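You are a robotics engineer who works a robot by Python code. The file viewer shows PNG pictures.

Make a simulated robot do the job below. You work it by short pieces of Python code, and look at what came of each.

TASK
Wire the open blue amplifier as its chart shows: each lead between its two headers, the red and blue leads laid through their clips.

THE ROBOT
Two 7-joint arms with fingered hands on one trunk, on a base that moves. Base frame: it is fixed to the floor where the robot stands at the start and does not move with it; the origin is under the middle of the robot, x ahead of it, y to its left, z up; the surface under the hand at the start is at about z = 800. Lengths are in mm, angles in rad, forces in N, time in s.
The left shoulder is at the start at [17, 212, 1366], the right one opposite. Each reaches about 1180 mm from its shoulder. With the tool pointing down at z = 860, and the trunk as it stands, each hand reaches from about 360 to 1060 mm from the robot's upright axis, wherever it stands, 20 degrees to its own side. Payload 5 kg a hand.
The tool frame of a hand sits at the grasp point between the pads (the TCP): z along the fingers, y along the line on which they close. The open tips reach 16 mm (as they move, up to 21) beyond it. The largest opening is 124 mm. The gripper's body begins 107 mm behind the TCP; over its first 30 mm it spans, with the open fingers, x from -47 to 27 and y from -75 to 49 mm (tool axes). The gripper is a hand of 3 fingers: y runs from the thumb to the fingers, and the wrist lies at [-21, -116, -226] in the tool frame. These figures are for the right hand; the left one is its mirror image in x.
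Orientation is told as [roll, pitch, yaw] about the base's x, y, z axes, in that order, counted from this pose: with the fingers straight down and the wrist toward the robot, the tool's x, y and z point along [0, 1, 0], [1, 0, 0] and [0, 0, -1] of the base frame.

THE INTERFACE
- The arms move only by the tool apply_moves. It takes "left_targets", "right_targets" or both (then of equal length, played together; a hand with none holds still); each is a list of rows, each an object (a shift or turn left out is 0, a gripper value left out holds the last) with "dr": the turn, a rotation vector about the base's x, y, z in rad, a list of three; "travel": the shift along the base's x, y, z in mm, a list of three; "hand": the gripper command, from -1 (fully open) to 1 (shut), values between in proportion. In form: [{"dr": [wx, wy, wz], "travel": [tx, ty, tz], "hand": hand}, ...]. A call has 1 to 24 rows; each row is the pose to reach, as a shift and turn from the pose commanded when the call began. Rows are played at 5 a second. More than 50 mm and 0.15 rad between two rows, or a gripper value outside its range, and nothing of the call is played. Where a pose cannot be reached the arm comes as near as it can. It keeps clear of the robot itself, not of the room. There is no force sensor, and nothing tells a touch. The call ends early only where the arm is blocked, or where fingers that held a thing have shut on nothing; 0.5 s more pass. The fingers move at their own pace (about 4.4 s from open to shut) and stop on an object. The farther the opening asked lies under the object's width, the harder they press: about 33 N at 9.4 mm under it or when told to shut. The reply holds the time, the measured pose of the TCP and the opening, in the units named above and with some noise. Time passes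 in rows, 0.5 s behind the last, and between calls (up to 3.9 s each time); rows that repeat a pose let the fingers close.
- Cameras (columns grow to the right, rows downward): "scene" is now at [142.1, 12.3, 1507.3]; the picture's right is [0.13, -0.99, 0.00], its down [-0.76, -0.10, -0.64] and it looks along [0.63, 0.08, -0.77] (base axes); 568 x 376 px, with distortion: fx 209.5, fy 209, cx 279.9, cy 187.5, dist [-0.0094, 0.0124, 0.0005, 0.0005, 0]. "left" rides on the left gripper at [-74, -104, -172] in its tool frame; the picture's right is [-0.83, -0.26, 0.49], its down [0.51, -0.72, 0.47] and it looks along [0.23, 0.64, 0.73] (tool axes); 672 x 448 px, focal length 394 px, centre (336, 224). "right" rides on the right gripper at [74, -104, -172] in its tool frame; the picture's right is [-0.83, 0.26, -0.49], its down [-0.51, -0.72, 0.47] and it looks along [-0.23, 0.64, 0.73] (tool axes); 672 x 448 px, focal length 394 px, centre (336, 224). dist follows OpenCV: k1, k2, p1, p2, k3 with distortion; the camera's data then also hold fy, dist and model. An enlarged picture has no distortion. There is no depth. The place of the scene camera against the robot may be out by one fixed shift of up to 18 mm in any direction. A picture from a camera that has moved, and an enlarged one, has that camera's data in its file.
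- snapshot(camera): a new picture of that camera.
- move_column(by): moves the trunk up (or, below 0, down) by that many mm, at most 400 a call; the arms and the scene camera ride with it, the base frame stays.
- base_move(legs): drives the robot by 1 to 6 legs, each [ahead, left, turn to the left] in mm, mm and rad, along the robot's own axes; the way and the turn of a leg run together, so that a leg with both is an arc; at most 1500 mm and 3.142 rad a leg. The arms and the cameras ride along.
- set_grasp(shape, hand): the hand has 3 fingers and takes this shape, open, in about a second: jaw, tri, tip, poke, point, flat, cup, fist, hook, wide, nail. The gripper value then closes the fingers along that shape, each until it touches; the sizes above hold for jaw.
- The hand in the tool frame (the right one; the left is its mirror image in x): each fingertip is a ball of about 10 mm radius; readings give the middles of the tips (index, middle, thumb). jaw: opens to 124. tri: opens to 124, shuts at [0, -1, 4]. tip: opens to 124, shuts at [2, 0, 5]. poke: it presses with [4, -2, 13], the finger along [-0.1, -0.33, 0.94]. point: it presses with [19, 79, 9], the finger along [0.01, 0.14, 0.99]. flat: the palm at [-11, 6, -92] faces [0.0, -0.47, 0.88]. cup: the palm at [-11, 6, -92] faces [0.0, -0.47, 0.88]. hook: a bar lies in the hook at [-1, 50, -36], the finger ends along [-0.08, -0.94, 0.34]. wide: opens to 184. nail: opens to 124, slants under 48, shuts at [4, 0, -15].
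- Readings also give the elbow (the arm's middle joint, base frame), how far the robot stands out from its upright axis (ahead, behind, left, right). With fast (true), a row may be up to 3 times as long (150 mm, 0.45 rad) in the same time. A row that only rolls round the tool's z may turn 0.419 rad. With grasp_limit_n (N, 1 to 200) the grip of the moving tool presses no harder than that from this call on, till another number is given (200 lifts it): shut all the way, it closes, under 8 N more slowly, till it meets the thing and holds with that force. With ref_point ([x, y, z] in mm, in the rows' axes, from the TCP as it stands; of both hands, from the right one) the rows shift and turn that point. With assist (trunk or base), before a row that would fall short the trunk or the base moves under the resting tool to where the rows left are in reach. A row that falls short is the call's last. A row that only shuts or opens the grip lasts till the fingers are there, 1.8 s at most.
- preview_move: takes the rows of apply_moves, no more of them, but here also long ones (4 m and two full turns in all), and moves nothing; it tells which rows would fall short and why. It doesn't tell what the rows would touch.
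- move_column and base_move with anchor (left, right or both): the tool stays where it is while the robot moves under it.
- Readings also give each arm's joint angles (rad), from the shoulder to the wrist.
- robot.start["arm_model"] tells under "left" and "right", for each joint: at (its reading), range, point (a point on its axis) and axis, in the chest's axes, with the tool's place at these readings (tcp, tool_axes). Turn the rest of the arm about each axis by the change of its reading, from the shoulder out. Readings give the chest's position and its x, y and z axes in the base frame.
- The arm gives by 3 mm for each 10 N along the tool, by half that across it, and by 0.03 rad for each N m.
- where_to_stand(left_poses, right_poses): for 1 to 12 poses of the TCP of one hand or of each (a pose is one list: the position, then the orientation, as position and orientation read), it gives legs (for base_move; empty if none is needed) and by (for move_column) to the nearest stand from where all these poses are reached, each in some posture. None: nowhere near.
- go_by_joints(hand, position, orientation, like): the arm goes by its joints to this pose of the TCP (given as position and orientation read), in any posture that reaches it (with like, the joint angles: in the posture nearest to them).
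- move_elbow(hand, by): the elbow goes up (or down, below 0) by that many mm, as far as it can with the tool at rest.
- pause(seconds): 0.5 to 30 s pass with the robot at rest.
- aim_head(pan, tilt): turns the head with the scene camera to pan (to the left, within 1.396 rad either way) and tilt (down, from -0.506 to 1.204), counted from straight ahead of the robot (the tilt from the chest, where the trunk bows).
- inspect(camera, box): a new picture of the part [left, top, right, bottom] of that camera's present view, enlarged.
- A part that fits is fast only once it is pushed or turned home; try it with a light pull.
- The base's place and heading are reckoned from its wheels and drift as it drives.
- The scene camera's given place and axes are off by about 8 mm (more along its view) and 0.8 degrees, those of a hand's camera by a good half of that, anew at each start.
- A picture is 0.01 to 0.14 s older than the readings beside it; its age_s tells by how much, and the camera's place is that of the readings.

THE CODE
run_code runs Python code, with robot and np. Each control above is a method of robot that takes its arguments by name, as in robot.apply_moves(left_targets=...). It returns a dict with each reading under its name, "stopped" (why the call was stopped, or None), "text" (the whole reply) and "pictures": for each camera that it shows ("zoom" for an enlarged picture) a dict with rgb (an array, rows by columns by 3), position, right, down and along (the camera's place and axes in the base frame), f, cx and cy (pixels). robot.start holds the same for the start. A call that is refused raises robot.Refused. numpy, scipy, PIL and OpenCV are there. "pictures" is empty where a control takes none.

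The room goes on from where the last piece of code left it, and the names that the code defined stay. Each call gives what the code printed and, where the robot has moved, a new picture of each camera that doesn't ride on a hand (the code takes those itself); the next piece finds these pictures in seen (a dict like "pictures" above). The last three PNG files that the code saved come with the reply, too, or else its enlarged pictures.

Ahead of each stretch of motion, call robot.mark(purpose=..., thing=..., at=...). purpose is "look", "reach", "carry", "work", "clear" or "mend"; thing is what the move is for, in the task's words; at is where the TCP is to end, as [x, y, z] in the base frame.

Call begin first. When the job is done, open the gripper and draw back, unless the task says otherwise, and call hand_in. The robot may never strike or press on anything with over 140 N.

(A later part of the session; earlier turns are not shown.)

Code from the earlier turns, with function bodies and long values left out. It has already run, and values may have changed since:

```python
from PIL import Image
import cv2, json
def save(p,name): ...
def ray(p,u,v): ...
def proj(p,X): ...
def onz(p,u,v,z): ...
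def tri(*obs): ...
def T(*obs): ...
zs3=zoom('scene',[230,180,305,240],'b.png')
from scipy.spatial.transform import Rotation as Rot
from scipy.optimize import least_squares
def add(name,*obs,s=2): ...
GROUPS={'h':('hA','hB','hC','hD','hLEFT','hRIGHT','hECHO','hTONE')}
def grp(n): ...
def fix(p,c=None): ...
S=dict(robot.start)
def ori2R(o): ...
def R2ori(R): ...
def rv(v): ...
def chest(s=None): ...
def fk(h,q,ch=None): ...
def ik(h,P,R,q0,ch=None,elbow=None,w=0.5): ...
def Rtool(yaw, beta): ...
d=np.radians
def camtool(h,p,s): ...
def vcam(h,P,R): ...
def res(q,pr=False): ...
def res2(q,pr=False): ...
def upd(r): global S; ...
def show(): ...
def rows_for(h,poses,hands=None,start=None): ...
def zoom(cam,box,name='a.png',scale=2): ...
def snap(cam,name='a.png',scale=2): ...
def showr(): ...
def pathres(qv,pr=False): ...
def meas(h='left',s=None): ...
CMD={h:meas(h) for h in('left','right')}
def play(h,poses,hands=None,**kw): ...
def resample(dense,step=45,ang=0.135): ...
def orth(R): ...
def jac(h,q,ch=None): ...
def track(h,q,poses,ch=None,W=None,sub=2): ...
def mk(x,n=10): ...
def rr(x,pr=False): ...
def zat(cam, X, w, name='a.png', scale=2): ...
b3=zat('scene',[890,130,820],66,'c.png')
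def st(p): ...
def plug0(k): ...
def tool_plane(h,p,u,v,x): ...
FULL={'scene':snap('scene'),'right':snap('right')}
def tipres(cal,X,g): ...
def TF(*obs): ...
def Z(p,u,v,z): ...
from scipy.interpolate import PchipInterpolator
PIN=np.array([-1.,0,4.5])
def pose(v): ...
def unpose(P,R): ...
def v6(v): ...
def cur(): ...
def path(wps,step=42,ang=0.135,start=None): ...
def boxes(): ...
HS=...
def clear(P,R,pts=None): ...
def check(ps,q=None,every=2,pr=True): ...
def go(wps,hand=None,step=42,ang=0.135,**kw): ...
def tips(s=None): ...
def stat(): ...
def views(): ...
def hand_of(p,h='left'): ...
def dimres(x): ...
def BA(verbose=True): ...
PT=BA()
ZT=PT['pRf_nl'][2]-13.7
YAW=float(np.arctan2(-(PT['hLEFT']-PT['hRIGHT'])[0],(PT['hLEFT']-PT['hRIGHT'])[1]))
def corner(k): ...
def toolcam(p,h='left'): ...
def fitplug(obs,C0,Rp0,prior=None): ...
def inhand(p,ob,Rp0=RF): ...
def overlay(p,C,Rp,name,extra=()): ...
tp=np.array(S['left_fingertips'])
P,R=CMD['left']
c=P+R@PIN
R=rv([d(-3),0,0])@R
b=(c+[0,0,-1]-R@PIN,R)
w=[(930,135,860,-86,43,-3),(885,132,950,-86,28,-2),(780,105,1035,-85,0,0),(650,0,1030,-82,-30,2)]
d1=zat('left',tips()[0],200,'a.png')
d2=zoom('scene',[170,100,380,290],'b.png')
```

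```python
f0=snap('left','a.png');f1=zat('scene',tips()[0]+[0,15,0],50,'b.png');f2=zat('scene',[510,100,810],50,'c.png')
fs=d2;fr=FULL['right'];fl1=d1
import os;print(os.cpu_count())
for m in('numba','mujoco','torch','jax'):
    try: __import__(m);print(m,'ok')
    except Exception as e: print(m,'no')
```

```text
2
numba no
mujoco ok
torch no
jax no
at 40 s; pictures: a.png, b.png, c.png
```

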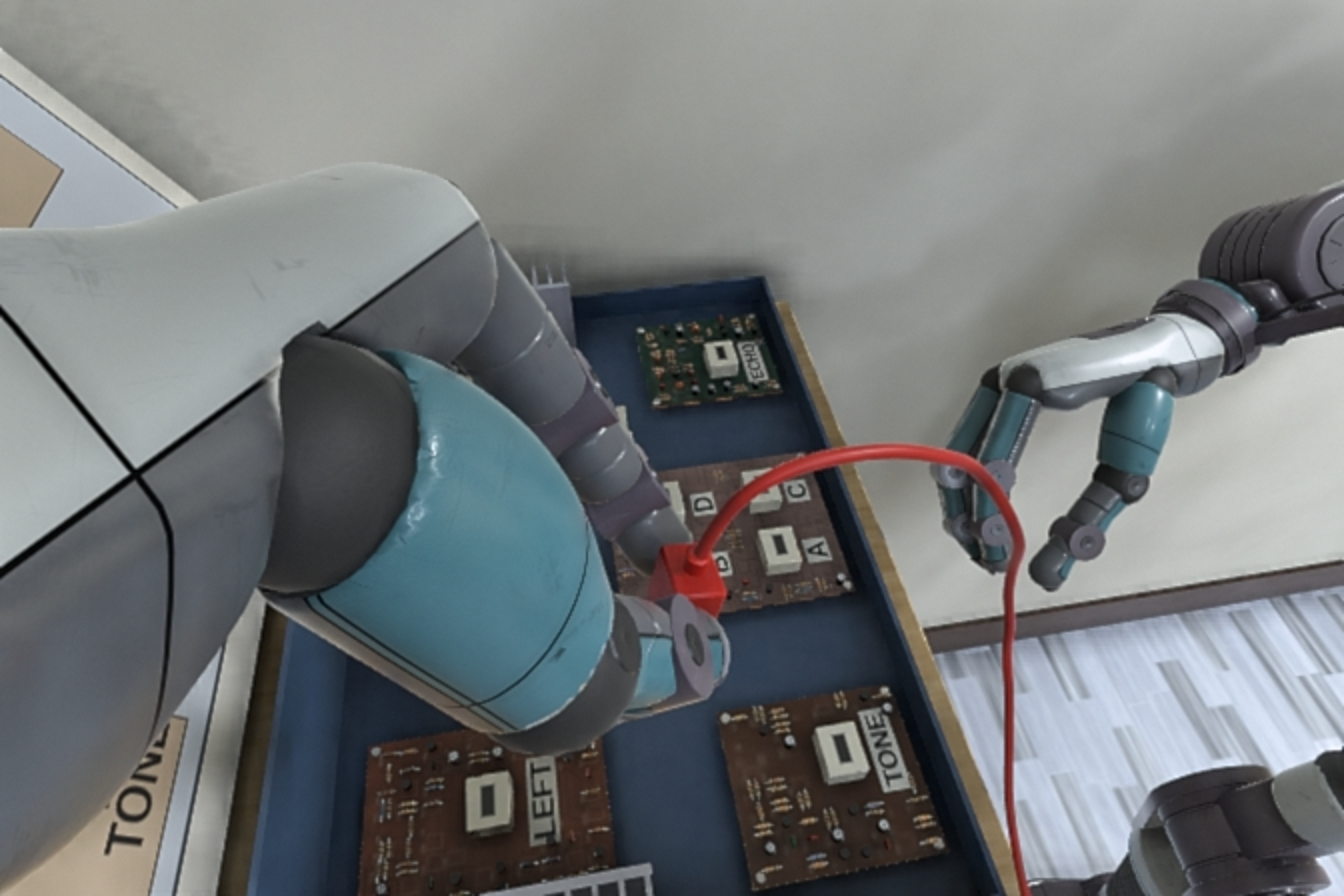

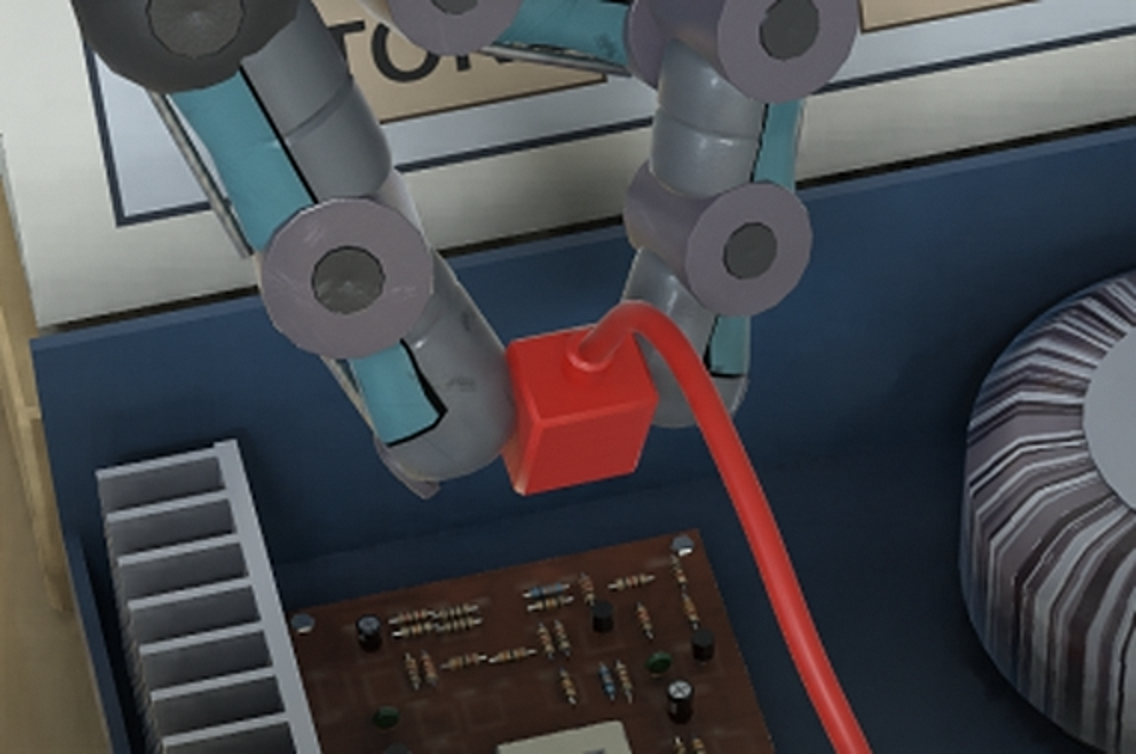

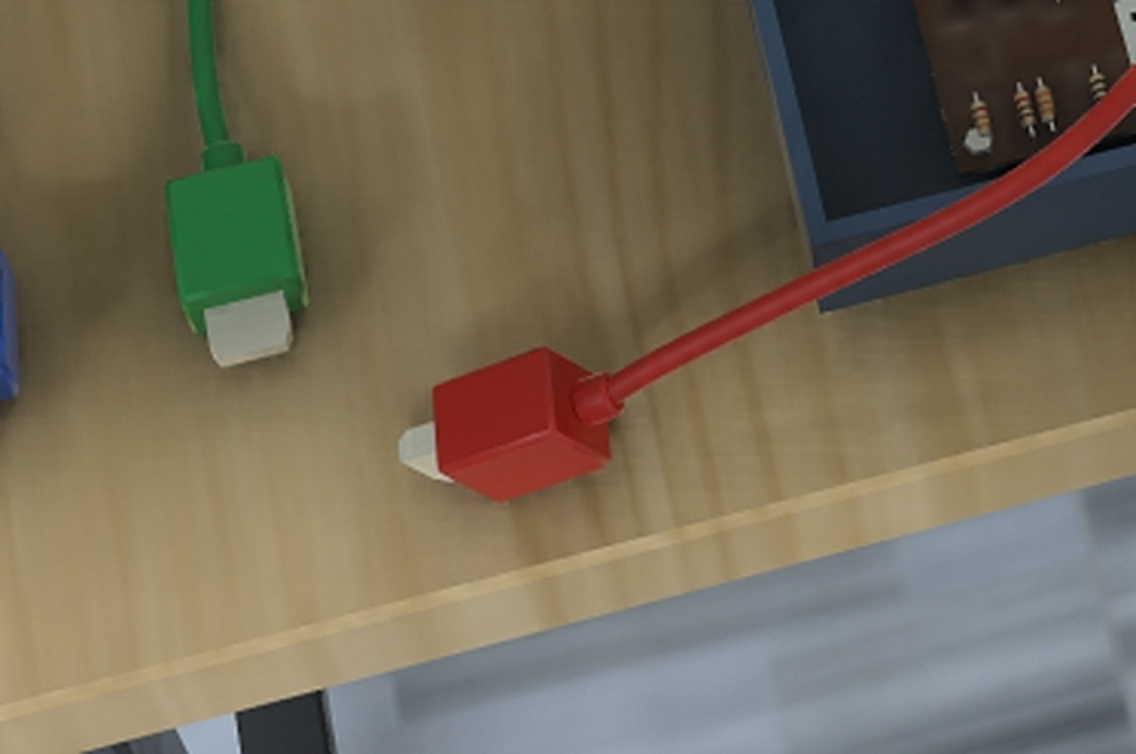

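```python
from scipy import ndimage as ndi
def cmask(p,col):
    hsv=cv2.cvtColor(np.asarray(p['rgb']).astype(np.uint8),cv2.COLOR_RGB2HSV).astype(int);h,s,v=hsv[...,0],hsv[...,1],hsv[...,2]
    return {'R':((h<6)|(h>172))&(s>140)&(v>70),'B':(abs(h-112)<7)&(s>150)&(v>90),'G':(abs(h-68)<14)&(s>130)&(v>65),'Y':(abs(h-24)<5)&(s>175)&(v>90)}[col]
def dens(pl,n):
    pl=np.array(pl,float);t=np.r_[0,np.cumsum(np.linalg.norm(np.diff(pl,axis=0),axis=1))]
    return PchipInterpolator(t,pl)(np.linspace(0,t[-1],n))
def recon(p,pl,others,col,n=50,zr=(800,1150)):
    U=dens(pl,n)/2;zs=np.arange(zr[0],zr[1],1.);X=np.array([[onz(p,u,v,z) for z in(zs[0],zs[-1])] for u,v in U])
    X=X[:,:1]+(X[:,1:]-X[:,:1])*np.linspace(0,1,len(zs))[None,:,None];cost=np.zeros(X.shape[:2])
    for q in others:
        m=cmask(q,col);sd=ndi.distance_transform_edt(~m)-ndi.distance_transform_edt(m)
        u=proj(q,X.reshape(-1,3));dist=np.linalg.norm(X.reshape(-1,3)-q['position'],axis=1)
        c=np.clip(ndi.map_coordinates(sd,[u[1]-.5,u[0]-.5],order=1,cval=1e3)*dist/q['f'],-2,3);cost+=c.reshape(cost.shape)
    acc=cost[0];bp=[]
    for i in range(1,n):
        M=acc[None,:]+0.02*(zs[:,None]-zs[None,:])**2;bp.append(M.argmin(1));acc=M.min(1)+cost[i]
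    j=[int(acc.argmin())]
    for b_ in bp[::-1]: j.append(b_[j[-1]])
    C=X[np.arange(n),j[::-1]];return C
CV=recon(fix(fs),[(580,277),(597,305),(613,345),(624,380),(625,425),(633,465),(627,503),(603,540),(570,565),(535,585),(502,600)],[fix(f0),fix(fr)],'R',40)
print(CV[::2].round(),np.linalg.norm(np.diff(CV,axis=0),axis=1).sum())
G=inhand(fl1,{'--+':(680,445),'-+-':(897,601),'+-+':(628,600),'boot':(810,470)})
P,R=meas();Ch,Rh_=fitplug([(fix(fl1),{'--+':(680,445),'-+-':(897,601),'+-+':(628,600),'boot':(810,470)}),(fix(f1),{'-++':(507,344),'-+-':(539,426),'---':(658,398),'++-':(520,494),'+--':(636,471)})],P+R@G[0],R@G[1]);print(Ch,Rh_,P+R@G[0])
f3=zoom('right',[0,150,210,310],'c.png')
R_=np.array([[0,0.9,-0.4],[0.7,0.28,0.63],[0.7,-0.28,-0.63]]).T;R_[:,2]=np.cross(R_[:,0],R_[:,1])
Cn,Rn=fitplug([(fix(f2),{'-++':(548,348),'-+-':(553,430),'---':(611,461),'++-':(438,470),'+++':(433,387),'+--':(502,501)}),(fix(f3),{'-+-':(319,622),'++-':(194,748),'+--':(309,819),'--+':(432,692),'---':(372,752)})],[510,100,812],orth(R_));print(Cn,Rn)
```

```text
[[ 614.   -4. 1077.]
 [ 604.  -10. 1069.]
 [ 589.  -13. 1066.]
 [ 576.  -15. 1059.]
 [ 565.  -18. 1051.]
 [ 555.  -21. 1040.]
 [ 547.  -20. 1028.]
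 [ 539.  -19. 1014.]
 [ 531.  -18.  999.]
 [ 529.  -23.  972.]
 [ 519.  -22.  959.]
 [ 513.  -19.  939.]
 [ 508.  -14.  919.]
 [ 505.   -5.  900.]
 [ 503.    7.  881.]
 [ 503.   20.  863.]
 [ 502.   35.  849.]
 [ 501.   51.  840.]
 [ 499.   67.  832.]
 [ 499.   83.  823.]] 358.24115591499094
fit rms mm 0.17 max 0.32
plug in tool [-4.77 -0.44  8.25] turn about t,w,n [ 1.7  -0.45  5.88] tips in plug [[ -1.15 -15.6    3.66]
 [  0.17  16.53   3.28]]
fit rms mm 0.38 max 0.82
[ 644.33    0.51 1030.76] [[ 0.23 -0.13  0.96]
 [ 0.13  0.99  0.11]
 [-0.96  0.11  0.24]] [ 645.14    0.26 1030.15]
fit rms mm 2.8 max 7.88
[503.82 105.49 809.81] [[-0.11  0.11  0.99]
 [ 0.93  0.37  0.06]
 [-0.36  0.92 -0.15]]
at 40 s; pictures: c.png
```

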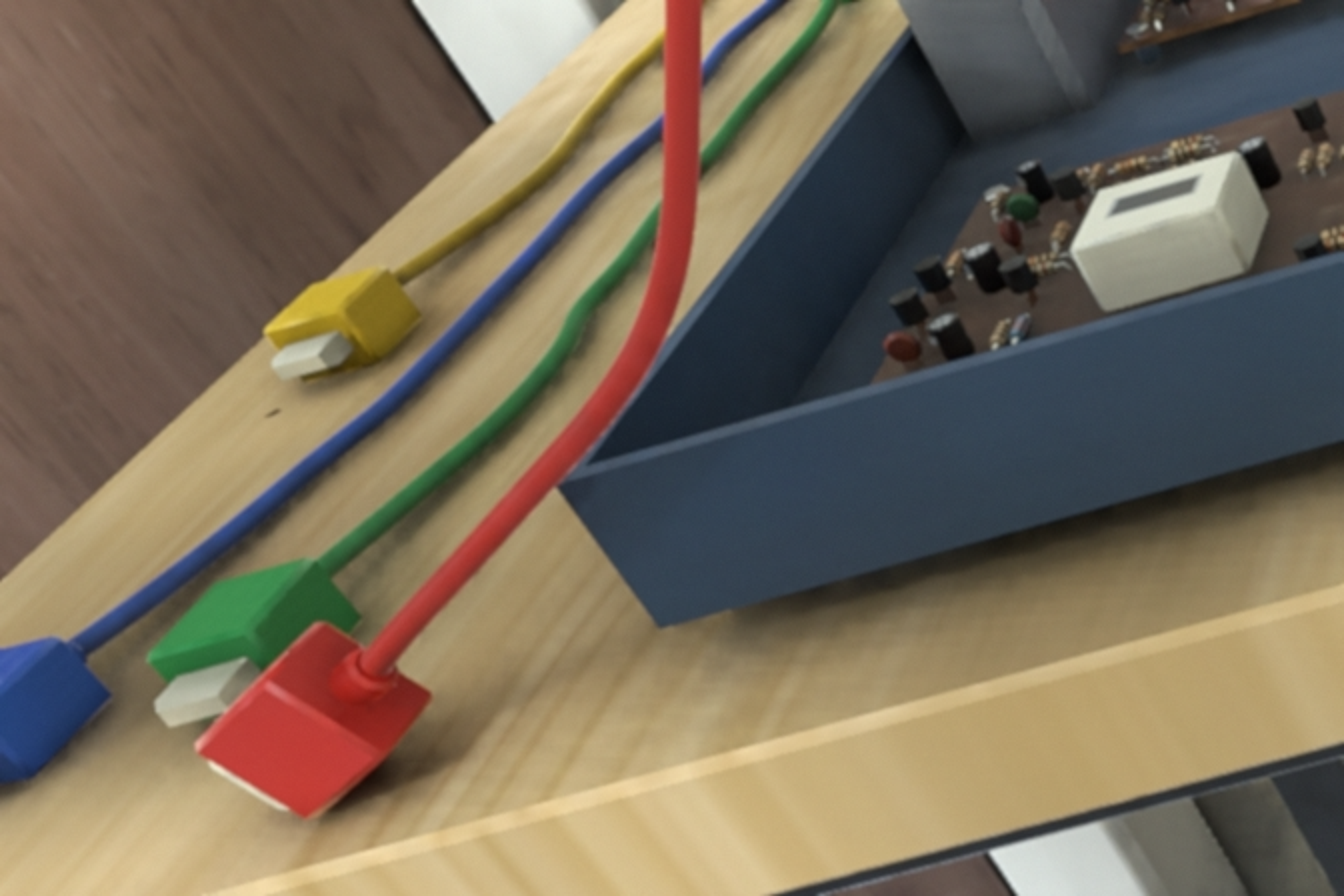

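```python
import itertools,time
KEYS=[''.join(k) for k in itertools.product('+-',repeat=3)];CK=np.array([corner(k) for k in KEYS])
def autoplug(obs,C0,t0,prior=None):
    # obs: (picture,[unlabelled body corners],{labelled points})
    t0=np.array(t0,float)/np.linalg.norm(t0);a=np.cross(t0,[0.3,0.2,1]);a/=np.linalg.norm(a);Rb=np.column_stack([t0,a,np.cross(t0,a)]);best=[]
    for ro in np.arange(0,180,15):
        R_=Rb@rv([d(ro),0,0])
        def res(x):
            C=x[:3];R=rv(x[3:])@R_;r=[]
            for o in obs:
                p=o[0];U=proj(p,C+CK@R.T).T*2;k=np.linalg.norm(C-p['position'])/p['f']/2
                for u in o[1]: e=U-u;r+=list(e[np.argmin((e**2).sum(1))]*k)
                if len(o)>2:
                    for kk,u in o[2].items(): r+=list((proj(p,C+R@corner(kk))*2-u)*k)
            if prior: r+=list(np.array(prior(C,R))*.25)
            return np.array(r)
        s=least_squares(res,np.r_[C0,0,0,0]);best.append((s.cost,s.x[:3],rv(s.x[3:])@R_,np.sqrt(np.mean(s.fun**2))))
    best.sort(key=lambda b:b[0]);_,C,R,rms=best[0]
    if R[2,2]<0: R=R@rv([np.pi,0,0])
    print('rms',round(rms,2),'C',C,'t',R[:,0],'w',R[:,1],'n',R[:,2]);return C,R
Cn,Rn=autoplug([(fix(f2),[(548,348),(553,430),(611,461),(438,470),(433,387),(502,501)]),(fix(f3),[(319,622),(194,748),(309,819),(432,692),(372,752)])],[504,105,811],[0,.9,-.4])
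REST={}
zq=zs0=None
def tabline(segs):
    return np.array([Z(p,u,v,ZT+3)[:2] for p,L in segs for u,v in L])
REST['R']=tabline([(b3,[(608,260),(620,330),(627,410),(634,490),(655,555),(660,600),(658,680),(678,750)]),(zs3,[(697,50),(685,100),(681,145),(667,195),(660,260),(653,330),(625,400),(609,485)])])
REST['B']=tabline([(b3,[(419,277),(425,350),(427,450),(423,530),(412,610),(414,670),(433,750)]),(zs3,[(520,5),(505,50),(492,120),(472,200),(456,260),(425,310),(398,380),(373,440)])])
REST['G']=tabline([(b3,[(531,592),(545,650),(550,750)]),(zs3,[(585,70),(575,160),(562,215),(562,270),(548,330),(522,390),(508,450)])])
REST['Y']=tabline([(b3,[(255,263),(266,330),(262,420),(266,490),(284,560),(291,640),(295,700),(306,750)]),(zs3,[(452,0),(435,45),(415,85),(407,110)])])
for k,v in REST.items(): print(k,v.round().tolist(),np.linalg.norm(np.diff(v,axis=0),axis=1).sum())
```

```text
rms 1.1 C [503.17 105.69 809.98] t [ 0.12  0.89 -0.44] w [0.01 0.45 0.9 ] n [ 0.99 -0.11  0.04]
R [[939.0, 122.0], [912.0, 122.0], [883.0, 123.0], [855.0, 124.0], [832.0, 121.0], [817.0, 122.0], [792.0, 125.0], [769.0, 123.0], [738.0, 110.0], [714.0, 111.0], [694.0, 109.0], [672.0, 110.0], [644.0, 108.0], [616.0, 106.0], [587.0, 110.0], [555.0, 110.0]] 386.8682103294155
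B [[944.0, 172.0], [917.0, 173.0], [881.0, 175.0], [854.0, 178.0], [828.0, 183.0], [809.0, 183.0], [783.0, 181.0], [750.0, 177.0], [728.0, 178.0], [695.0, 176.0], [660.0, 176.0], [634.0, 176.0], [612.0, 182.0], [584.0, 184.0], [561.0, 187.0]] 385.4013829750409
G [[827.0, 153.0], [808.0, 151.0], [776.0, 153.0], [723.0, 148.0], [682.0, 144.0], [658.0, 144.0], [635.0, 140.0], [610.0, 140.0], [586.0, 144.0], [563.0, 144.0]] 265.05588900762217
Y [[959.0, 215.0], [934.0, 214.0], [901.0, 216.0], [877.0, 216.0], [852.0, 213.0], [825.0, 213.0], [806.0, 213.0], [790.0, 211.0], [749.0, 202.0], [727.0, 204.0], [707.0, 206.0], [695.0, 207.0]] 265.626506742576
at 40 s; pictures: none, as the robot has not moved
```

```python
def autoplug(obs,C0,t0,prior=None,off=0.2):
    t0=np.array(t0,float)/np.linalg.norm(t0);a=np.cross(t0,[0.3,0.2,1]);a/=np.linalg.norm(a);Rb=np.column_stack([t0,a,np.cross(t0,a)]);best=[]
    for ro in np.arange(0,180,15):
        R_=Rb@rv([d(ro),0,0])
        def res(x):
            C=x[:3];R=rv(x[3:6])@R_;r=[]
            for i,o in enumerate(obs):
                p=o[0];k=np.linalg.norm(C-p['position'])/p['f']/2;du=x[6+2*i:8+2*i]/k;U=proj(p,C+CK@R.T).T*2+du
                for u in o[1]: e=U-u;r+=list(e[np.argmin((e**2).sum(1))]*k)
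                if len(o)>2:
                    for kk,u in o[2].items(): r+=list((proj(p,C+R@corner(kk))*2+du-u)*k)
            if prior: r+=list(np.array(prior(C,R))*.25)
            return np.r_[r,off*x[6:]]
        s=least_squares(res,np.r_[C0,0,0,0,np.zeros(2*len(obs))]);best.append((s.cost,s.x[:3],rv(s.x[3:6])@R_,np.sqrt(np.mean(s.fun**2)),s.x[6:]))
    best.sort(key=lambda b:b[0]);_,C,R,rms,of=best[0]
    if R[2,2]<0: R=R@rv([np.pi,0,0])
    print('rms',round(rms,2),'off',of,'C',C,'t',R[:,0],'w',R[:,1],'n',R[:,2]);return C,R
Cn,Rn=autoplug([(fix(f2),[(548,348),(553,430),(611,461),(438,470),(433,387),(502,501)]),(fix(f3),[(319,622),(194,748),(309,819),(432,692)])],[504,105,811],[0,.9,-.4])
import mujoco
def quat(R): q=Rot.from_matrix(R).as_quat();return np.r_[q[3],q[:3]]
def fs_(v): return ' '.join('%.6f'%a for a in v)
def plugrest(k):
    c,a,_,_=plug0(k);return np.r_[c[:2],ZT+7],rv([0,0,d(a)+(np.pi if k[1]=='n' else 0)])
CLIP={'L':(PT['cL_tl']+PT['cL_tr'])/2+rv([0,0,YAW])@[-5,0,0],'R':(PT['cR_tl']+PT['cR_tr'])/2+rv([0,0,YAW])@[-5,0,0]}
def rod(col,EI=6e-5,mp=0.006,GJ=1.0,mu=0.6,held='f',rho=0.025,seg=16,extra='',rest=1.0):
    (Ca,Ra),(Cb,Rb)=plugrest(col+'f'),plugrest(col+'n');pl=np.c_[REST[col],np.full(len(REST[col]),ZT+7)]
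    pl[0]=Ca+Ra@[-14,0,0];pl[-1]=Cb+Rb@[-14,0,0]
    if held=='n': pl=pl[::-1];Ca,Ra,Cb,Rb=Cb,Rb,Ca,Ra
    L=np.linalg.norm(np.diff(pl,axis=0),axis=1).sum();n=int(round(L/seg));X=(dens(pl,n+1)-Ca)@Ra/1000;l=L/n/1000
    O,B=boxes();g='';qa=fs_(quat(rv([0,0,YAW])))
    def bx(lo,hi,O=O):
        lo,hi=np.array(lo),np.array(hi);return f'<geom type="box" pos="{fs_((O+rv([0,0,YAW])@(lo+hi)/2)/1000)}" quat="{qa}" size="{fs_((hi-lo)/2000)}"/>'
    for k,(lo,hi) in B.items():
        if k=='trafo': g+=f'<geom type="cylinder" pos="{fs_(np.r_[PT["bolt"][:2],838]/1000)}" size="0.047 0.027"/>'
        else: g+=bx(lo,hi)
    for h in GROUPS['h']: g+=bx((-10,-12,-13),(10,12,-0.5),PT[h])
    for h,lo,hi in[('hLEFT',(-56,-41),(60,42)),('hRIGHT',(-56,-42),(60,41)),('hTONE',(-36,-32),(55,57)),('hECHO',(-36,-45),(55,42)),('hA',(-40,-74),(95,30))]: g+=bx((*lo,-20),(*hi,-12.4),PT[h])
    for c in CLIP.values():
        g+=bx((-7,-14,-32),(7,14,-27.5),c)+bx((-5,9,-30),(5,12,-1),c)+bx((-5,-12,-30),(5,-9,-1),c)
        for s_ in(1,-1): g+=f'<geom type="box" pos="{fs_((c+rv([0,0,YAW])@[0,s_*8.0,-6.3])/1000)}" quat="{fs_(quat(rv([0,0,YAW])@rv([s_*d(50),0,0])))}" size="0.005 0.0074 0.001"/>'
    g+=f'<geom type="box" pos="{fs_((O+rv([0,0,YAW])@[169,-134,170])/1000)}" quat="{fs_(quat(rv([0,0,YAW])@rv([0,d(28.3),0])))}" size="0.002 0.211 0.15"/>'
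    def pg(P,R,ct): return f'<geom type="box" pos="{fs_(P)}" quat="{fs_(quat(R))}" size="0.01 0.009 0.007" mass="{mp}" {ct}/><geom type="box" pos="{fs_(P+R@[.014,0,0])}" quat="{fs_(quat(R))}" size="0.004 0.006 0.0023" mass="0.0001" {ct}/>'
    s_='';k=EI/l;ct='contype="2" conaffinity="1"'
    for i in range(n):
        kk=k*(2 if i==0 else 1)
        s_+=f'<body name="s{i}" pos="{fs_(X[i]-(X[i-1] if i else 0))}">'+''.join(f'<joint axis="{a}" stiffness="{kk*f}" damping="{k*0.03}" armature="2e-7"/>' for a,f in(('1 0 0',GJ),('0 1 0',1),('0 0 1',1)))+f'<geom type="capsule" fromto="0 0 0 {fs_(X[i+1]-X[i])}" size="0.0018" mass="{rho*l}" {ct}/>'
    Pb=(Cb-Ca)@Ra/1000-X[n]
    s_+=f'<body name="s{n}" pos="{fs_(X[n]-X[n-1])}">'+''.join(f'<joint axis="{a}" stiffness="{2*k*f}" damping="{k*0.03}" armature="2e-7"/>' for a,f in(('1 0 0',GJ),('0 1 0',1),('0 0 1',1)))+f'<body name="pb" pos="{fs_(Pb)}" quat="{fs_(quat(Ra.T@Rb))}">'+pg(np.zeros(3),np.eye(3),ct)+'</body>'+'</body>'*(n+1)
    xml=f'<mujoco><option timestep="0.001" integrator="implicitfast" cone="elliptic" impratio="5"/><default><geom friction="{mu}" solref="0.004 1"/></default><worldbody>{g}{extra}<body name="pa" mocap="true" pos="{fs_(Ca/1000)}" quat="{fs_(quat(Ra))}">{pg(np.zeros(3),np.eye(3),ct)}{s_}</body><body name="mb" mocap="true" pos="{fs_(Cb/1000)}" quat="{fs_(quat(Rb))}"/><body name="f1" mocap="true"><geom size="0.01" friction="1"/></body><body name="f2" mocap="true"><geom size="0.01" friction="1"/></body></worldbody><equality><weld body1="mb" body2="pb" active="false" solref="0.004 1"/></equality></mujoco>'
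    m=mujoco.MjModel.from_xml_string(xml);return dict(m=m,d=mujoco.MjData(m),n=n)
def rstate(r):
    D=r['d'];return np.array([D.body(f's{i}').xpos for i in range(r['n']+1)])*1000,D.body('pb').xpos*1000,D.body('pb').xmat.reshape(3,3).copy()
def rmove(r,poses,which=0,dt=0.2,settle=0.0):
    m,D=r['m'],r['d']
    for C,R in poses:
        p0=D.mocap_pos[which].copy();q0=D.mocap_quat[which].copy();q1=quat(R);q1=q1*np.sign(q1@q0);k=int(dt/0.002)
        for s in np.arange(1,k+1)/k:
            D.mocap_pos[which]=p0+(C/1000-p0)*s;q=q0+(q1-q0)*s;D.mocap_quat[which]=q/np.linalg.norm(q);mujoco.mj_step(m,D,2)
    if settle: mujoco.mj_step(m,D,int(settle*1000))
def plugposes(ps,G): return [(P+R@G[0],R@G[1]) for P,R in ps]
W1=[(930,135,860,-86,43,-3),(885,132,950,-86,28,-2),(780,105,1035,-85,0,0),(650,0,1031,-82,-30,2)];S1=(941,131.5,811,-85.3,44.8,-4.2)
PP1=plugposes(path(W1,start=S1),G)
def cdist(A,B): return np.linalg.norm(A[:,None]-dens(B,300)[None],axis=2).min(1)
t0=time.time()
for EI in(3e-5,6e-5,1.2e-4,2.5e-4):
  for mp in(0.002,0.005,0.01):
    r=rod('R',EI,mp);rmove(r,PP1,settle=2);X,C,R=rstate(r)
    print(EI,mp,'curve err',cdist(CV,X).mean().round(1),C.round(),R[:,0],R[:,1],round(time.time()-t0))
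```

```text
rms 0.28 off [ 0.85  2.48 -0.83 -1.65] C [505.32 107.05 808.01] t [ 0.07  0.9  -0.43] w [0.03 0.43 0.9 ] n [ 1.   -0.07  0.  ]
3e-05 0.002 curve err 49.1 [475.   1. 700.] [-0.05  0.01 -1.  ] [-0.01 -1.   -0.01] 1
3e-05 0.005 curve err 48.9 [481.  -3. 695.] [-0.   -0.07 -1.  ] [ 0.08 -0.99  0.07] 1
3e-05 0.01 curve err 53.0 [483. -19. 692.] [-0.01 -0.04 -1.  ] [ 0.03 -1.    0.04] 2
6e-05 0.002 curve err 43.8 [477. -12. 708.] [-0.06 -0.06 -1.  ] [-0.02 -1.    0.07] 2
6e-05 0.005 curve err 43.9 [479.  -4. 705.] [-0.03 -0.02 -1.  ] [-0.06 -1.    0.02] 3
6e-05 0.01 curve err 48.7 [482. -21. 701.] [-0.01 -0.03 -1.  ] [-0.05 -1.    0.04] 4
0.00012 0.002 curve err 34.5 [471.  -2. 722.] [-0.17 -0.04 -0.98] [ 0.13 -0.99  0.02] 4
0.00012 0.005 curve err 37.5 [478. -16. 717.] [-0.06 -0.1  -0.99] [ 0.06 -0.99  0.1 ] 5
0.00012 0.01 curve err 42.7 [482. -22. 711.] [-0.02 -0.06 -1.  ] [-0.02 -1.    0.06] 5
0.00025 0.002 curve err 31.8 [476. -22. 741.] [-0.17 -0.02 -0.98] [ 0.4  -0.92 -0.05] 6
0.00025 0.005 curve err 33.5 [477. -25. 734.] [-0.12 -0.05 -0.99] [ 0.35 -0.94  0.01] 6
0.00025 0.01 curve err 35.7 [478. -22. 726.] [-0.09 -0.05 -0.99] [ 0.2  -0.98  0.03] 7
at 40 s; pictures: none, as the robot has not moved
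```

```python
def place(r,PP,Cn,Rn,free=True):
    D=r['d'];m=r['m'];D.eq_active[0]=1;mujoco.mj_forward(m,D);_,C0,R0_=rstate(r)
    dv=Rot.from_matrix(Rn@R0_.T).as_rotvec()
    for i,p in enumerate(PP):
        s=(i+1)/len(PP);rmove(r,[p],dt=0.1);rmove(r,[(C0+(Cn-C0)*s+[0,0,10*np.sin(np.pi*s)],rv(dv*s)@R0_)],1,dt=0.1)
    rmove(r,[],settle=1.5);X=rstate(r)[0]
    if free: D.eq_active[0]=0;rmove(r,[],settle=2)
    return X
PP1=plugposes(path(W1,start=S1),G)[:-1]+[(Ch,Rh_)]
for flip in(0,1):
 Rq=Rn@rv([np.pi*flip,0,0])
 for EI in(6e-5,1.2e-4,2.5e-4,5e-4,1e-3):
  for mp in(0.003,0.01):
    r=rod('R',EI,mp,mu=1);X0=place(r,PP1,Cn+[-1,0,3],Rq);X,C,R=rstate(r)
    print(flip,EI,mp,'curve err',cdist(CV,X0).mean().round(1),cdist(CV,X).mean().round(1),C.round(),R[:,0],R[:,1])
```

```text
0 6e-05 0.003 curve err 33.7 37.7 [477.  -0. 713.] [-0.07 -0.32 -0.94] [-0.23 -0.92  0.33]
0 6e-05 0.01 curve err 34.0 44.9 [481.  -5. 701.] [-0.02 -0.07 -1.  ] [-0.12 -0.99  0.07]
0 0.00012 0.003 curve err 16.7 31.6 [474.  23. 723.] [-0.14 -0.1  -0.99] [-0.09 -0.99  0.11]
0 0.00012 0.01 curve err 16.1 34.0 [480.  17. 716.] [-0.06  0.01 -1.  ] [-0.16 -0.99 -0.  ]
0 0.00025 0.003 curve err 18.9 24.6 [477.   5. 741.] [-0.16 -0.   -0.99] [ 0.2  -0.98 -0.03]
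0 0.00025 0.01 curve err 18.9 27.0 [479.  13. 731.] [-0.09 -0.03 -0.99] [ 0.04 -1.    0.03]
0 0.0005 0.003 curve err 33.2 43.0 [488. 117. 818.] [ 0.08  0.53 -0.84] [-0.25 -0.81 -0.54]
0 0.0005 0.01 curve err 32.9 37.2 [489. 115. 817.] [ 0.08  0.61 -0.79] [-0.11 -0.78 -0.62]
0 0.001 0.003 curve err 38.1 67.8 [417. -49. 829.] [-0.27 -0.04 -0.96] [ 0.41 -0.91 -0.08]
0 0.001 0.01 curve err 37.4 60.0 [492. 119. 818.] [ 0.05  0.32 -0.95] [-0.56 -0.78 -0.3 ]
1 6e-05 0.003 curve err 31.3 32.1 [504. 103. 808.] [0.07 1.   0.  ] [ 0.  0. -1.]
1 6e-05 0.01 curve err 31.3 32.1 [504. 103. 808.] [0.06 1.   0.  ] [ 0.  0. -1.]
1 0.00012 0.003 curve err 19.6 20.6 [504. 105. 810.] [ 0.01  0.99 -0.12] [-0.   -0.12 -0.99]
1 0.00012 0.01 curve err 19.6 22.7 [504. 103. 808.] [ 0.05  1.   -0.  ] [ 0. -0. -1.]
1 0.00025 0.003 curve err 4.3 4.6 [505. 108. 812.] [-0.02  0.91 -0.41] [ 0.13 -0.41 -0.9 ]
1 0.00025 0.01 curve err 4.4 4.4 [504. 107. 811.] [ 0.03  0.94 -0.35] [-0.01 -0.35 -0.94]
1 0.0005 0.003 curve err 9.7 40.8 [503. 115. 818.] [ 0.17  0.53 -0.83] [-0.25 -0.79 -0.56]
1 0.0005 0.01 curve err 9.6 36.2 [503. 114. 817.] [ 0.16  0.6  -0.78] [-0.2  -0.75 -0.62]
1 0.001 0.003 curve err 13.6 65.7 [429. -55. 821.] [-0.22 -0.05 -0.97] [ 0.45 -0.89 -0.06]
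1 0.001 0.01 curve err 13.4 55.8 [494. 111. 818.] [ 0.09  0.31 -0.95] [-0.49 -0.82 -0.31]
at 40 s; pictures: none, as the robot has not moved
```

```python
Rq=Rn@rv([np.pi,0,0]);out=[]
for EI in(2.1e-4,2.6e-4,3.1e-4):
  for mp in(0.002,0.005,0.01):
   for GJ in(0.4,1.0):
    r=rod('R',EI,mp,GJ,mu=0.8);X0=place(r,PP1,Cn+[-1,0,3],Rq);X,C,R=rstate(r)
    print(EI,mp,GJ,'curve err',cdist(CV,X0).mean().round(1),cdist(CV,X).mean().round(1),C.round(),R[:,0],R[:,1])
def Rin(flip=0,yaw=0):
    # plug axes when it stands in a header
    return rv([0,0,YAW+np.pi*flip+yaw])@np.array([[0,0,-1],[0,1,0],[1,0,0.]]).T
def ppath(wps,step=30,ang=0.12):
    Rl=wps[-1][1];V=np.array([np.r_[C,250*Rot.from_matrix(R@Rl.T).as_rotvec()] for C,R in wps]);t=np.r_[0,np.cumsum(np.linalg.norm(np.diff(V,axis=0),axis=1)+1e-6)]
    f=PchipInterpolator(t,V);return resample([(v[:3],rv(v[3:]/250)@Rl) for v in f(np.unique(np.r_[np.linspace(0,t[-1],120),t]))],step,ang)
def slerp(Ra,Rb,s): return rv(Rot.from_matrix(Rb@Ra.T).as_rotvec()*s)@Ra
def draw(states,name='a.png',pic=None):
    p=fix(pic or fs);im=cv2.resize(np.asarray(p['rgb']).astype(np.uint8),None,fx=2,fy=2)
    cols=[(255,255,0),(0,255,255),(255,0,255),(255,255,255),(255,128,0),(128,255,0)]
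    for j,(X,C,R) in enumerate(states):
        U=(proj(p,np.vstack([X,C+R@[18,0,0]])).T*2).astype(np.int32);cv2.polylines(im,[U],False,cols[j%6],1,cv2.LINE_AA)
        cv2.polylines(im,[cv2.convexHull((proj(p,C+CK@R.T).T*2).astype(np.int32))],True,cols[j%6],1)
    Image.fromarray(im).save(name)
sts_=[]
for mp,mu in((0.003,0.5),(0.003,1),(0.008,0.5),(0.008,1)):
    r=rod('R',2.6e-4,mp,1,mu=mu);place(r,PP1,Cn+[-1,0,3],Rq)
    pp=ppath([(Ch,Rh_),(PT['hA']+[0,0,60],Rin()),(PT['hA']+[0,0,10.5],Rin())]);rmove(r,pp,settle=2);X,C,R=rstate(r);sts_.append((X,C,R));print(mp,mu,C.round(),R[:,0],R[:,1],X[:,2].max())
draw(sts_)
```

```text
0.00021 0.002 0.4 curve err 6.3 8.4 [506. 107. 811.] [-0.03  0.94 -0.35] [ 0.01 -0.35 -0.94]
0.00021 0.002 1.0 curve err 5.9 7.8 [505. 107. 811.] [-0.03  0.93 -0.36] [ 0.03 -0.36 -0.93]
0.00021 0.005 0.4 curve err 6.3 8.2 [505. 107. 811.] [-0.01  0.94 -0.35] [ 0.   -0.35 -0.94]
0.00021 0.005 1.0 curve err 5.9 7.5 [505. 107. 811.] [-0.01  0.94 -0.35] [ 0.   -0.35 -0.94]
0.00021 0.01 0.4 curve err 6.3 8.4 [505. 107. 811.] [ 0.03  0.95 -0.3 ] [-0.01 -0.3  -0.95]
0.00021 0.01 1.0 curve err 5.9 7.9 [505. 107. 811.] [ 0.03  0.95 -0.3 ] [-0.01 -0.3  -0.95]
0.00026 0.002 0.4 curve err 4.0 4.6 [505. 109. 813.] [ 0.    0.89 -0.46] [ 0.   -0.46 -0.89]
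0.00026 0.002 1.0 curve err 4.3 4.8 [504. 109. 813.] [ 0.    0.89 -0.46] [ 0.14 -0.46 -0.88]
0.00026 0.005 0.4 curve err 4.0 4.9 [506. 108. 812.] [-0.03  0.92 -0.39] [ 0.01 -0.39 -0.92]
0.00026 0.005 1.0 curve err 4.3 5.0 [505. 108. 812.] [-0.03  0.92 -0.4 ] [ 0.04 -0.4  -0.92]
0.00026 0.01 0.4 curve err 4.0 4.5 [505. 107. 811.] [ 0.02  0.94 -0.35] [-0.01 -0.35 -0.94]
0.00026 0.01 1.0 curve err 4.3 4.7 [505. 107. 811.] [ 0.02  0.94 -0.35] [-0.01 -0.35 -0.94]
0.00031 0.002 0.4 curve err 5.0 13.9 [504. 111. 815.] [ 0.08  0.8  -0.59] [-0.05 -0.59 -0.81]
0.00031 0.002 1.0 curve err 5.5 14.1 [503. 111. 815.] [ 0.08  0.8  -0.59] [ 0.05 -0.59 -0.8 ]
0.00031 0.005 0.4 curve err 5.0 10.1 [504. 110. 814.] [ 0.05  0.85 -0.53] [-0.03 -0.53 -0.85]
0.00031 0.005 1.0 curve err 5.5 10.6 [504. 110. 814.] [ 0.05  0.85 -0.53] [ 0.01 -0.53 -0.85]
0.00031 0.01 0.4 curve err 5.0 6.0 [505. 108. 812.] [ 0.01  0.91 -0.43] [-0.   -0.43 -0.91]
0.00031 0.01 1.0 curve err 5.5 6.6 [505. 108. 812.] [ 0.01  0.9  -0.43] [ 0.   -0.43 -0.9 ]
0.003 0.5 [474. -86. 545.] [-0.04 -0.03 -1.  ] [-0.62 -0.78  0.05] 878.58863202376
0.003 1 [473. -87. 545.] [-0.04 -0.03 -1.  ] [-0.61 -0.79  0.05] 878.5800584708428
0.008 0.5 [ 482. -109.  529.] [-0.02 -0.04 -1.  ] [-0.31 -0.95  0.05] 874.8108951427116
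0.008 1 [ 482. -108.  529.] [-0.02 -0.04 -1.  ] [-0.32 -0.95  0.05] 874.5077622200001
at 40 s; pictures: a.png
```

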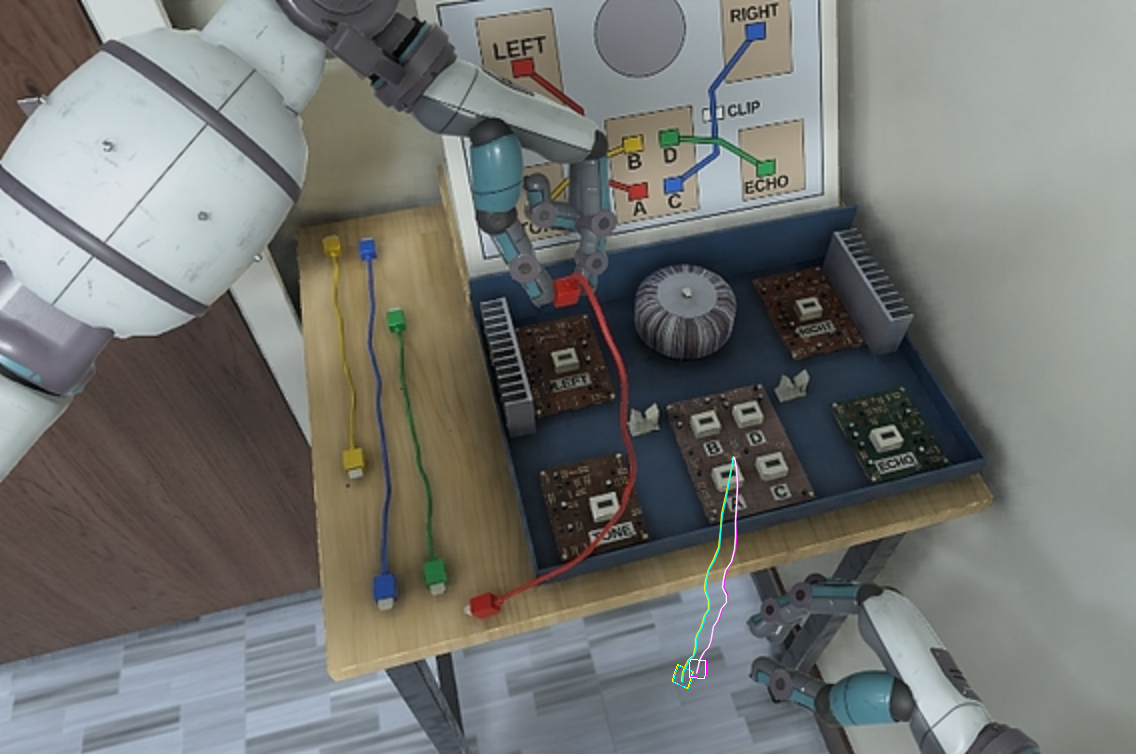

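```python
_rod=rod
def rodh(col,EI=2.6e-4,mp=0.004,GJ=1.0,mu=0.7,held='f',extra=''):
    hs=''.join(f'<geom size="{r_/1000}" pos="{fs_(np.array([x,y,z])/1000)}"/>' for x,y,z,r_ in HS[1:18] if not(y==-21))
    hs+='<geom type="capsule" size="0.012" fromto="0 -0.033 -0.024 0 -0.044 -0.06"/><geom type="capsule" size="0.011" fromto="-0.004 0.043 -0.039 -0.008 0.038 -0.092"/>'
    r=_rod(col,EI,mp,GJ,mu,held,extra=extra+f'<body name="hand" mocap="true" pos="0 0 2">{hs}</body>');return r
def rmove(r,poses=(),which='pa',dt=0.2,settle=0.0,G=None):
    m,D=r['m'],r['d'];which={0:'pa',1:'mb'}.get(which,which)
    for C,R in poses:
        tg_=[(m.body(which).mocapid[0],C,R)]
        if G is not None: Rh=R@G[1].T;tg_.append((m.body('hand').mocapid[0],C-Rh@G[0],Rh))
        A=[]
        for i,C_,R_ in tg_:
            if D.mocap_pos[i][2]>1.9: D.mocap_pos[i]=C_/1000;D.mocap_quat[i]=quat(R_)
            q0=D.mocap_quat[i].copy();q1=quat(R_);A.append((i,D.mocap_pos[i].copy(),C_/1000,q0,q1*(1 if q1@q0>=0 else -1)))
        k=int(dt/0.004)
        for s in np.arange(1,k+1)/k:
            for i,p0,p1,q0,q1 in A: D.mocap_pos[i]=p0+(p1-p0)*s;q=q0+(q1-q0)*s;D.mocap_quat[i]=q/np.linalg.norm(q)
            mujoco.mj_step(m,D,4)
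    if settle: mujoco.mj_step(m,D,int(settle*1000))
def handoff(r): r['d'].mocap_pos[r['m'].body('hand').mocapid[0]]=[0,0,2]
import copy
def clone(r): return dict(m=r['m'],d=copy.copy(r['d']),n=r['n'])
ENS=[]
for mp,mu,GJ in((0.003,0.5,1),(0.006,1,0.6)):
    r=rodh('R',2.6e-4,mp,GJ,mu);place(r,PP1,Cn+[-1,0,3],Rq);ENS.append(r)
hA=PT['hA'];end=[(hA+[0,0,50],Rin()),(hA+[0,0,10.5],Rin())]
A_=np.array
cands={
'a':[(A_([760,-20,1080]),Rin()),(A_([700,-110,930]),rv([-.3,.3,0])@Rin())],
'b':[(A_([780,20,1090]),Rin()),(A_([680,-100,900]),rv([-.6,.2,0])@Rin())],
'c':[(A_([760,-60,1060]),rv([-.3,0,0])@Rin()),(A_([660,-150,900]),rv([-.5,.3,0])@Rin())],
'd':[(A_([740,-100,1000]),rv([-.4,0,0])@Rin()),(A_([640,-170,900]),rv([-.5,.3,0])@Rin())],
'e':[(A_([800,40,1100]),rv([-.2,0,0])@Rin()),(A_([720,-120,950]),rv([-.6,0.1,0])@Rin()),(A_([600,-140,890]),rv([-.4,.3,0])@Rin())],
}
sts_=[]
for k,w in cands.items():
    for r0 in ENS:
        r=clone(r0);rmove(r,ppath([(Ch,Rh_)]+w+end),settle=1.5,G=G);X,C,R=rstate(r);handoff(r);rmove(r,settle=1.5);X2,C2,R2=rstate(r)
        print(k,C.round(),R[:,0],X[len(X)//2].round(),'| after',C2.round(),R2[:,0],R2[:,1],X2[len(X)//2].round())
    sts_.append((X2,C2,R2))
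draw(sts_)
```

```text
a [473. -80. 546.] [-0.05 -0.02 -1.  ] [476. -87. 748.] | after [478. -82. 545.] [-0.03 -0.03 -1.  ] [-0.69 -0.73  0.04] [478. -88. 747.]
a [478. -94. 537.] [-0.04 -0.05 -1.  ] [ 480. -100.  739.] | after [480. -94. 536.] [-0.03 -0.04 -1.  ] [-0.52 -0.85  0.05] [ 480. -100.  739.]
b [480. -80. 546.] [-0.02 -0.04 -1.  ] [478. -85. 748.] | after [472. -79. 546.] [-0.05 -0.02 -1.  ] [-0.68 -0.73  0.05] [475. -87. 748.]
b [406.  47. 705.] [-0.4  -0.15 -0.9 ] [531.  37. 835.] | after [406.  57. 708.] [-0.38 -0.06 -0.92] [ 0.03 -1.    0.05] [529.  36. 836.]
c [477. -85. 545.] [-0.03 -0.03 -1.  ] [476. -91. 747.] | after [470. -83. 546.] [-0.05 -0.02 -1.  ] [-0.63 -0.77  0.05] [474. -91. 748.]
c [475. -81. 542.] [-0.05 -0.04 -1.  ] [478. -86. 744.] | after [480. -84. 541.] [-0.03 -0.05 -1.  ] [-0.63 -0.77  0.06] [478. -87. 744.]
d [479. -83. 545.] [-0.03 -0.03 -1.  ] [477. -89. 747.] | after [473. -79. 546.] [-0.05 -0.02 -1.  ] [-0.69 -0.72  0.05] [476. -87. 748.]
d [478. -73. 546.] [-0.04 -0.05 -1.  ] [477. -77. 749.] | after [479. -75. 546.] [-0.03 -0.05 -1.  ] [-0.71 -0.71  0.06] [477. -78. 748.]
e [468. -85. 546.] [-0.05 -0.02 -1.  ] [473. -94. 749.] | after [475. -88. 545.] [-0.03 -0.04 -1.  ] [-0.6  -0.8   0.05] [475. -94. 747.]
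e [443.  -1. 721.] [-0.43 -0.03 -0.9 ] [573.  11. 868.] | after [444.  -1. 721.] [-0.43 -0.03 -0.9 ] [-0.73  0.61  0.33] [573.  12. 869.]
at 40 s; pictures: a.png
```

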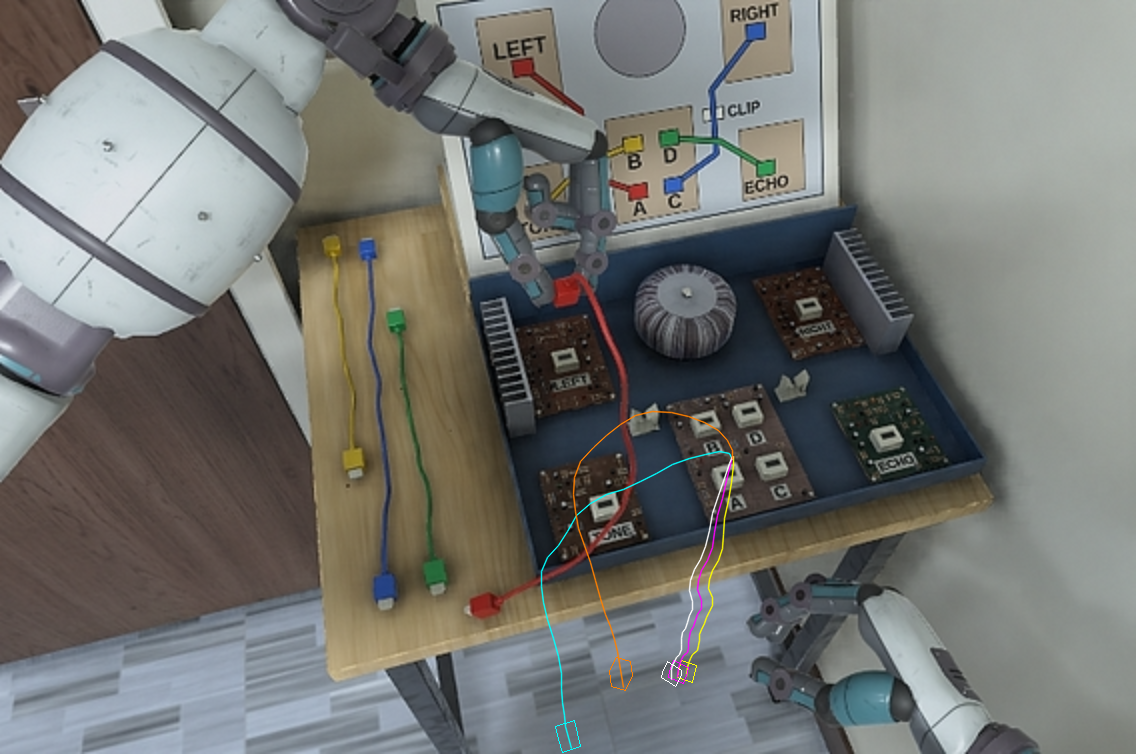

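```python
HSR=np.array([(8,16,4,10),(8,24,-16,10),(8,39,-39,11),(8,39,-65,11),(8,38,-92,12),(-15,16,4,10),(-15,26,-16,10),(-15,42,-39,11),(-15,40,-65,11),(-16,38,-92,12),(0,-17,4,10),(0,-29,-24,12),(0,-42,-60,14),(0,-40,-85,22),
  (-5,20,-110,27),(-5,-10,-130,30),(-10,-45,-150,35),(-15,-75,-180,45),(-21,-116,-226,62),(74,-104,-172,24),(45,-104,-190,16)],float)
def rhand():
    P,R=meas('right');return P+HSR[:,:3]@R.T,HSR[:,3]
def rextra(): return ''.join(f'<geom size="{(r_+2)/1000}" pos="{fs_(x/1000)}"/>' for x,r_ in zip(*rhand()))
print(rhand()[0].round())
ENS=[]
for mp,mu,GJ in((0.003,0.5,1),(0.006,1,0.6)):
    r=rodh('R',2.6e-4,mp,GJ,mu,extra=rextra());place(r,PP1,Cn+[-1,0,3],Rq);ENS.append(r)
cands={'direct':[],
'b':[(A_([625,-10,1040]),Rin()),(A_([590,-50,920]),Rin())],
'c':[(A_([640,-60,1040]),Rin()),(A_([600,-110,940]),Rin())],
'd':[(A_([620,-20,1000]),rv([-.3,0,0])@Rin()),(A_([590,-70,900]),rv([-.3,0,0])@Rin())]}
sts_=[]
for k,w in cands.items():
    for r0 in ENS:
        r=clone(r0);tr=[]
        for p in ppath([(Ch,Rh_)]+w+end): rmove(r,[p],G=G);tr.append(rstate(r)[1].round().astype(int).tolist())
        rmove(r,settle=3);X,C,R=rstate(r)
        print(k,tr,C.round(),R[:,0],R[:,1])
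    sts_.append((X,C,R))
draw(sts_,pic=fr)
```

```text
[[ 431. -117.  812.]
 [ 430. -133.  826.]
 [ 435. -154.  843.]
 [ 425. -171.  860.]
 [ 413. -188.  878.]
 [ 428. -132.  795.]
 [ 429. -149.  809.]
 [ 435. -170.  827.]
 [ 423. -186.  843.]
 [ 410. -204.  860.]
 [ 400. -110.  800.]
 [ 378. -124.  816.]
 [ 352. -143.  837.]
 [ 344. -160.  853.]
 [ 388. -202.  876.]
 [ 353. -204.  884.]
 [ 313. -207.  887.]
 [ 273. -219.  898.]
 [ 217. -238.  916.]
 [ 261. -145.  954.]
 [ 250. -176.  944.]]
direct [[485, 84, 812], [460, 4, 728], [484, -84, 706], [477, -138, 690], [482, -166, 671], [481, -146, 649], [477, -127, 622], [467, -102, 600], [458, -83, 574], [468, -77, 548]] [472. -86. 545.] [-0.04 -0.03 -1.  ] [-0.61 -0.79  0.05]
direct [[485, 83, 811], [459, 16, 723], [482, -70, 699], [478, -133, 680], [484, -149, 660], [485, -143, 637], [485, -129, 612], [478, -115, 587], [474, -99, 561], [480, -90, 535]] [ 481. -104.  533.] [-0.02 -0.05 -1.  ] [-0.42 -0.91  0.05]
b [[482, 89, 812], [456, -3, 753], [481, -26, 749], [482, -41, 714], [482, -42, 686], [483, -35, 659], [482, -42, 631], [482, -53, 613], [478, -71, 606], [470, -87, 597], [466, -92, 575], [469, -89, 546]] [469. -86. 546.] [-0.05 -0.03 -1.  ] [-0.6  -0.8   0.05]
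b [[481, 90, 812], [457, 12, 743], [479, -23, 740], [483, -40, 709], [482, -39, 681], [483, -42, 653], [484, -59, 626], [484, -75, 606], [484, -96, 594], [484, -113, 585], [479, -114, 561], [477, -104, 534]] [ 480. -103.  534.] [-0.03 -0.05 -1.  ] [-0.42 -0.9   0.05]
c [[488, 74, 815], [462, -13, 763], [482, -63, 757], [481, -80, 733], [483, -94, 705], [484, -89, 678], [484, -104, 649], [484, -112, 622], [481, -114, 600], [470, -106, 572], [460, -96, 547]] [466. -85. 546.] [-0.06 -0.02 -1.  ] [-0.59 -0.81  0.05]
c [[487, 73, 814], [462, -3, 755], [481, -56, 752], [482, -81, 728], [483, -91, 701], [483, -89, 673], [484, -106, 645], [484, -116, 615], [484, -125, 588], [483, -126, 562], [477, -118, 533]] [ 481. -104.  534.] [-0.03 -0.05 -1.  ] [-0.42 -0.91  0.05]
d [[494, 91, 814], [479, 71, 811], [460, -9, 732], [476, 1, 729], [474, 29, 697], [473, 46, 675], [470, 20, 648], [475, 10, 622], [477, 10, 605], [479, 4, 605], [479, -19, 604], [481, -46, 583], [476, -64, 558]] [471. -82. 546.] [-0.05 -0.02 -1.  ] [-0.65 -0.76  0.05]
d [[494, 89, 813], [478, 70, 810], [463, 1, 722], [475, -1, 720], [478, -9, 692], [477, -5, 665], [478, -18, 638], [478, -30, 612], [478, -34, 593], [478, -25, 592], [478, -31, 593], [477, -49, 579], [476, -60, 554]] [480. -69. 548.] [-0.03 -0.04 -1.  ] [-0.73 -0.68  0.05]
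at 40 s; pictures: a.png
```

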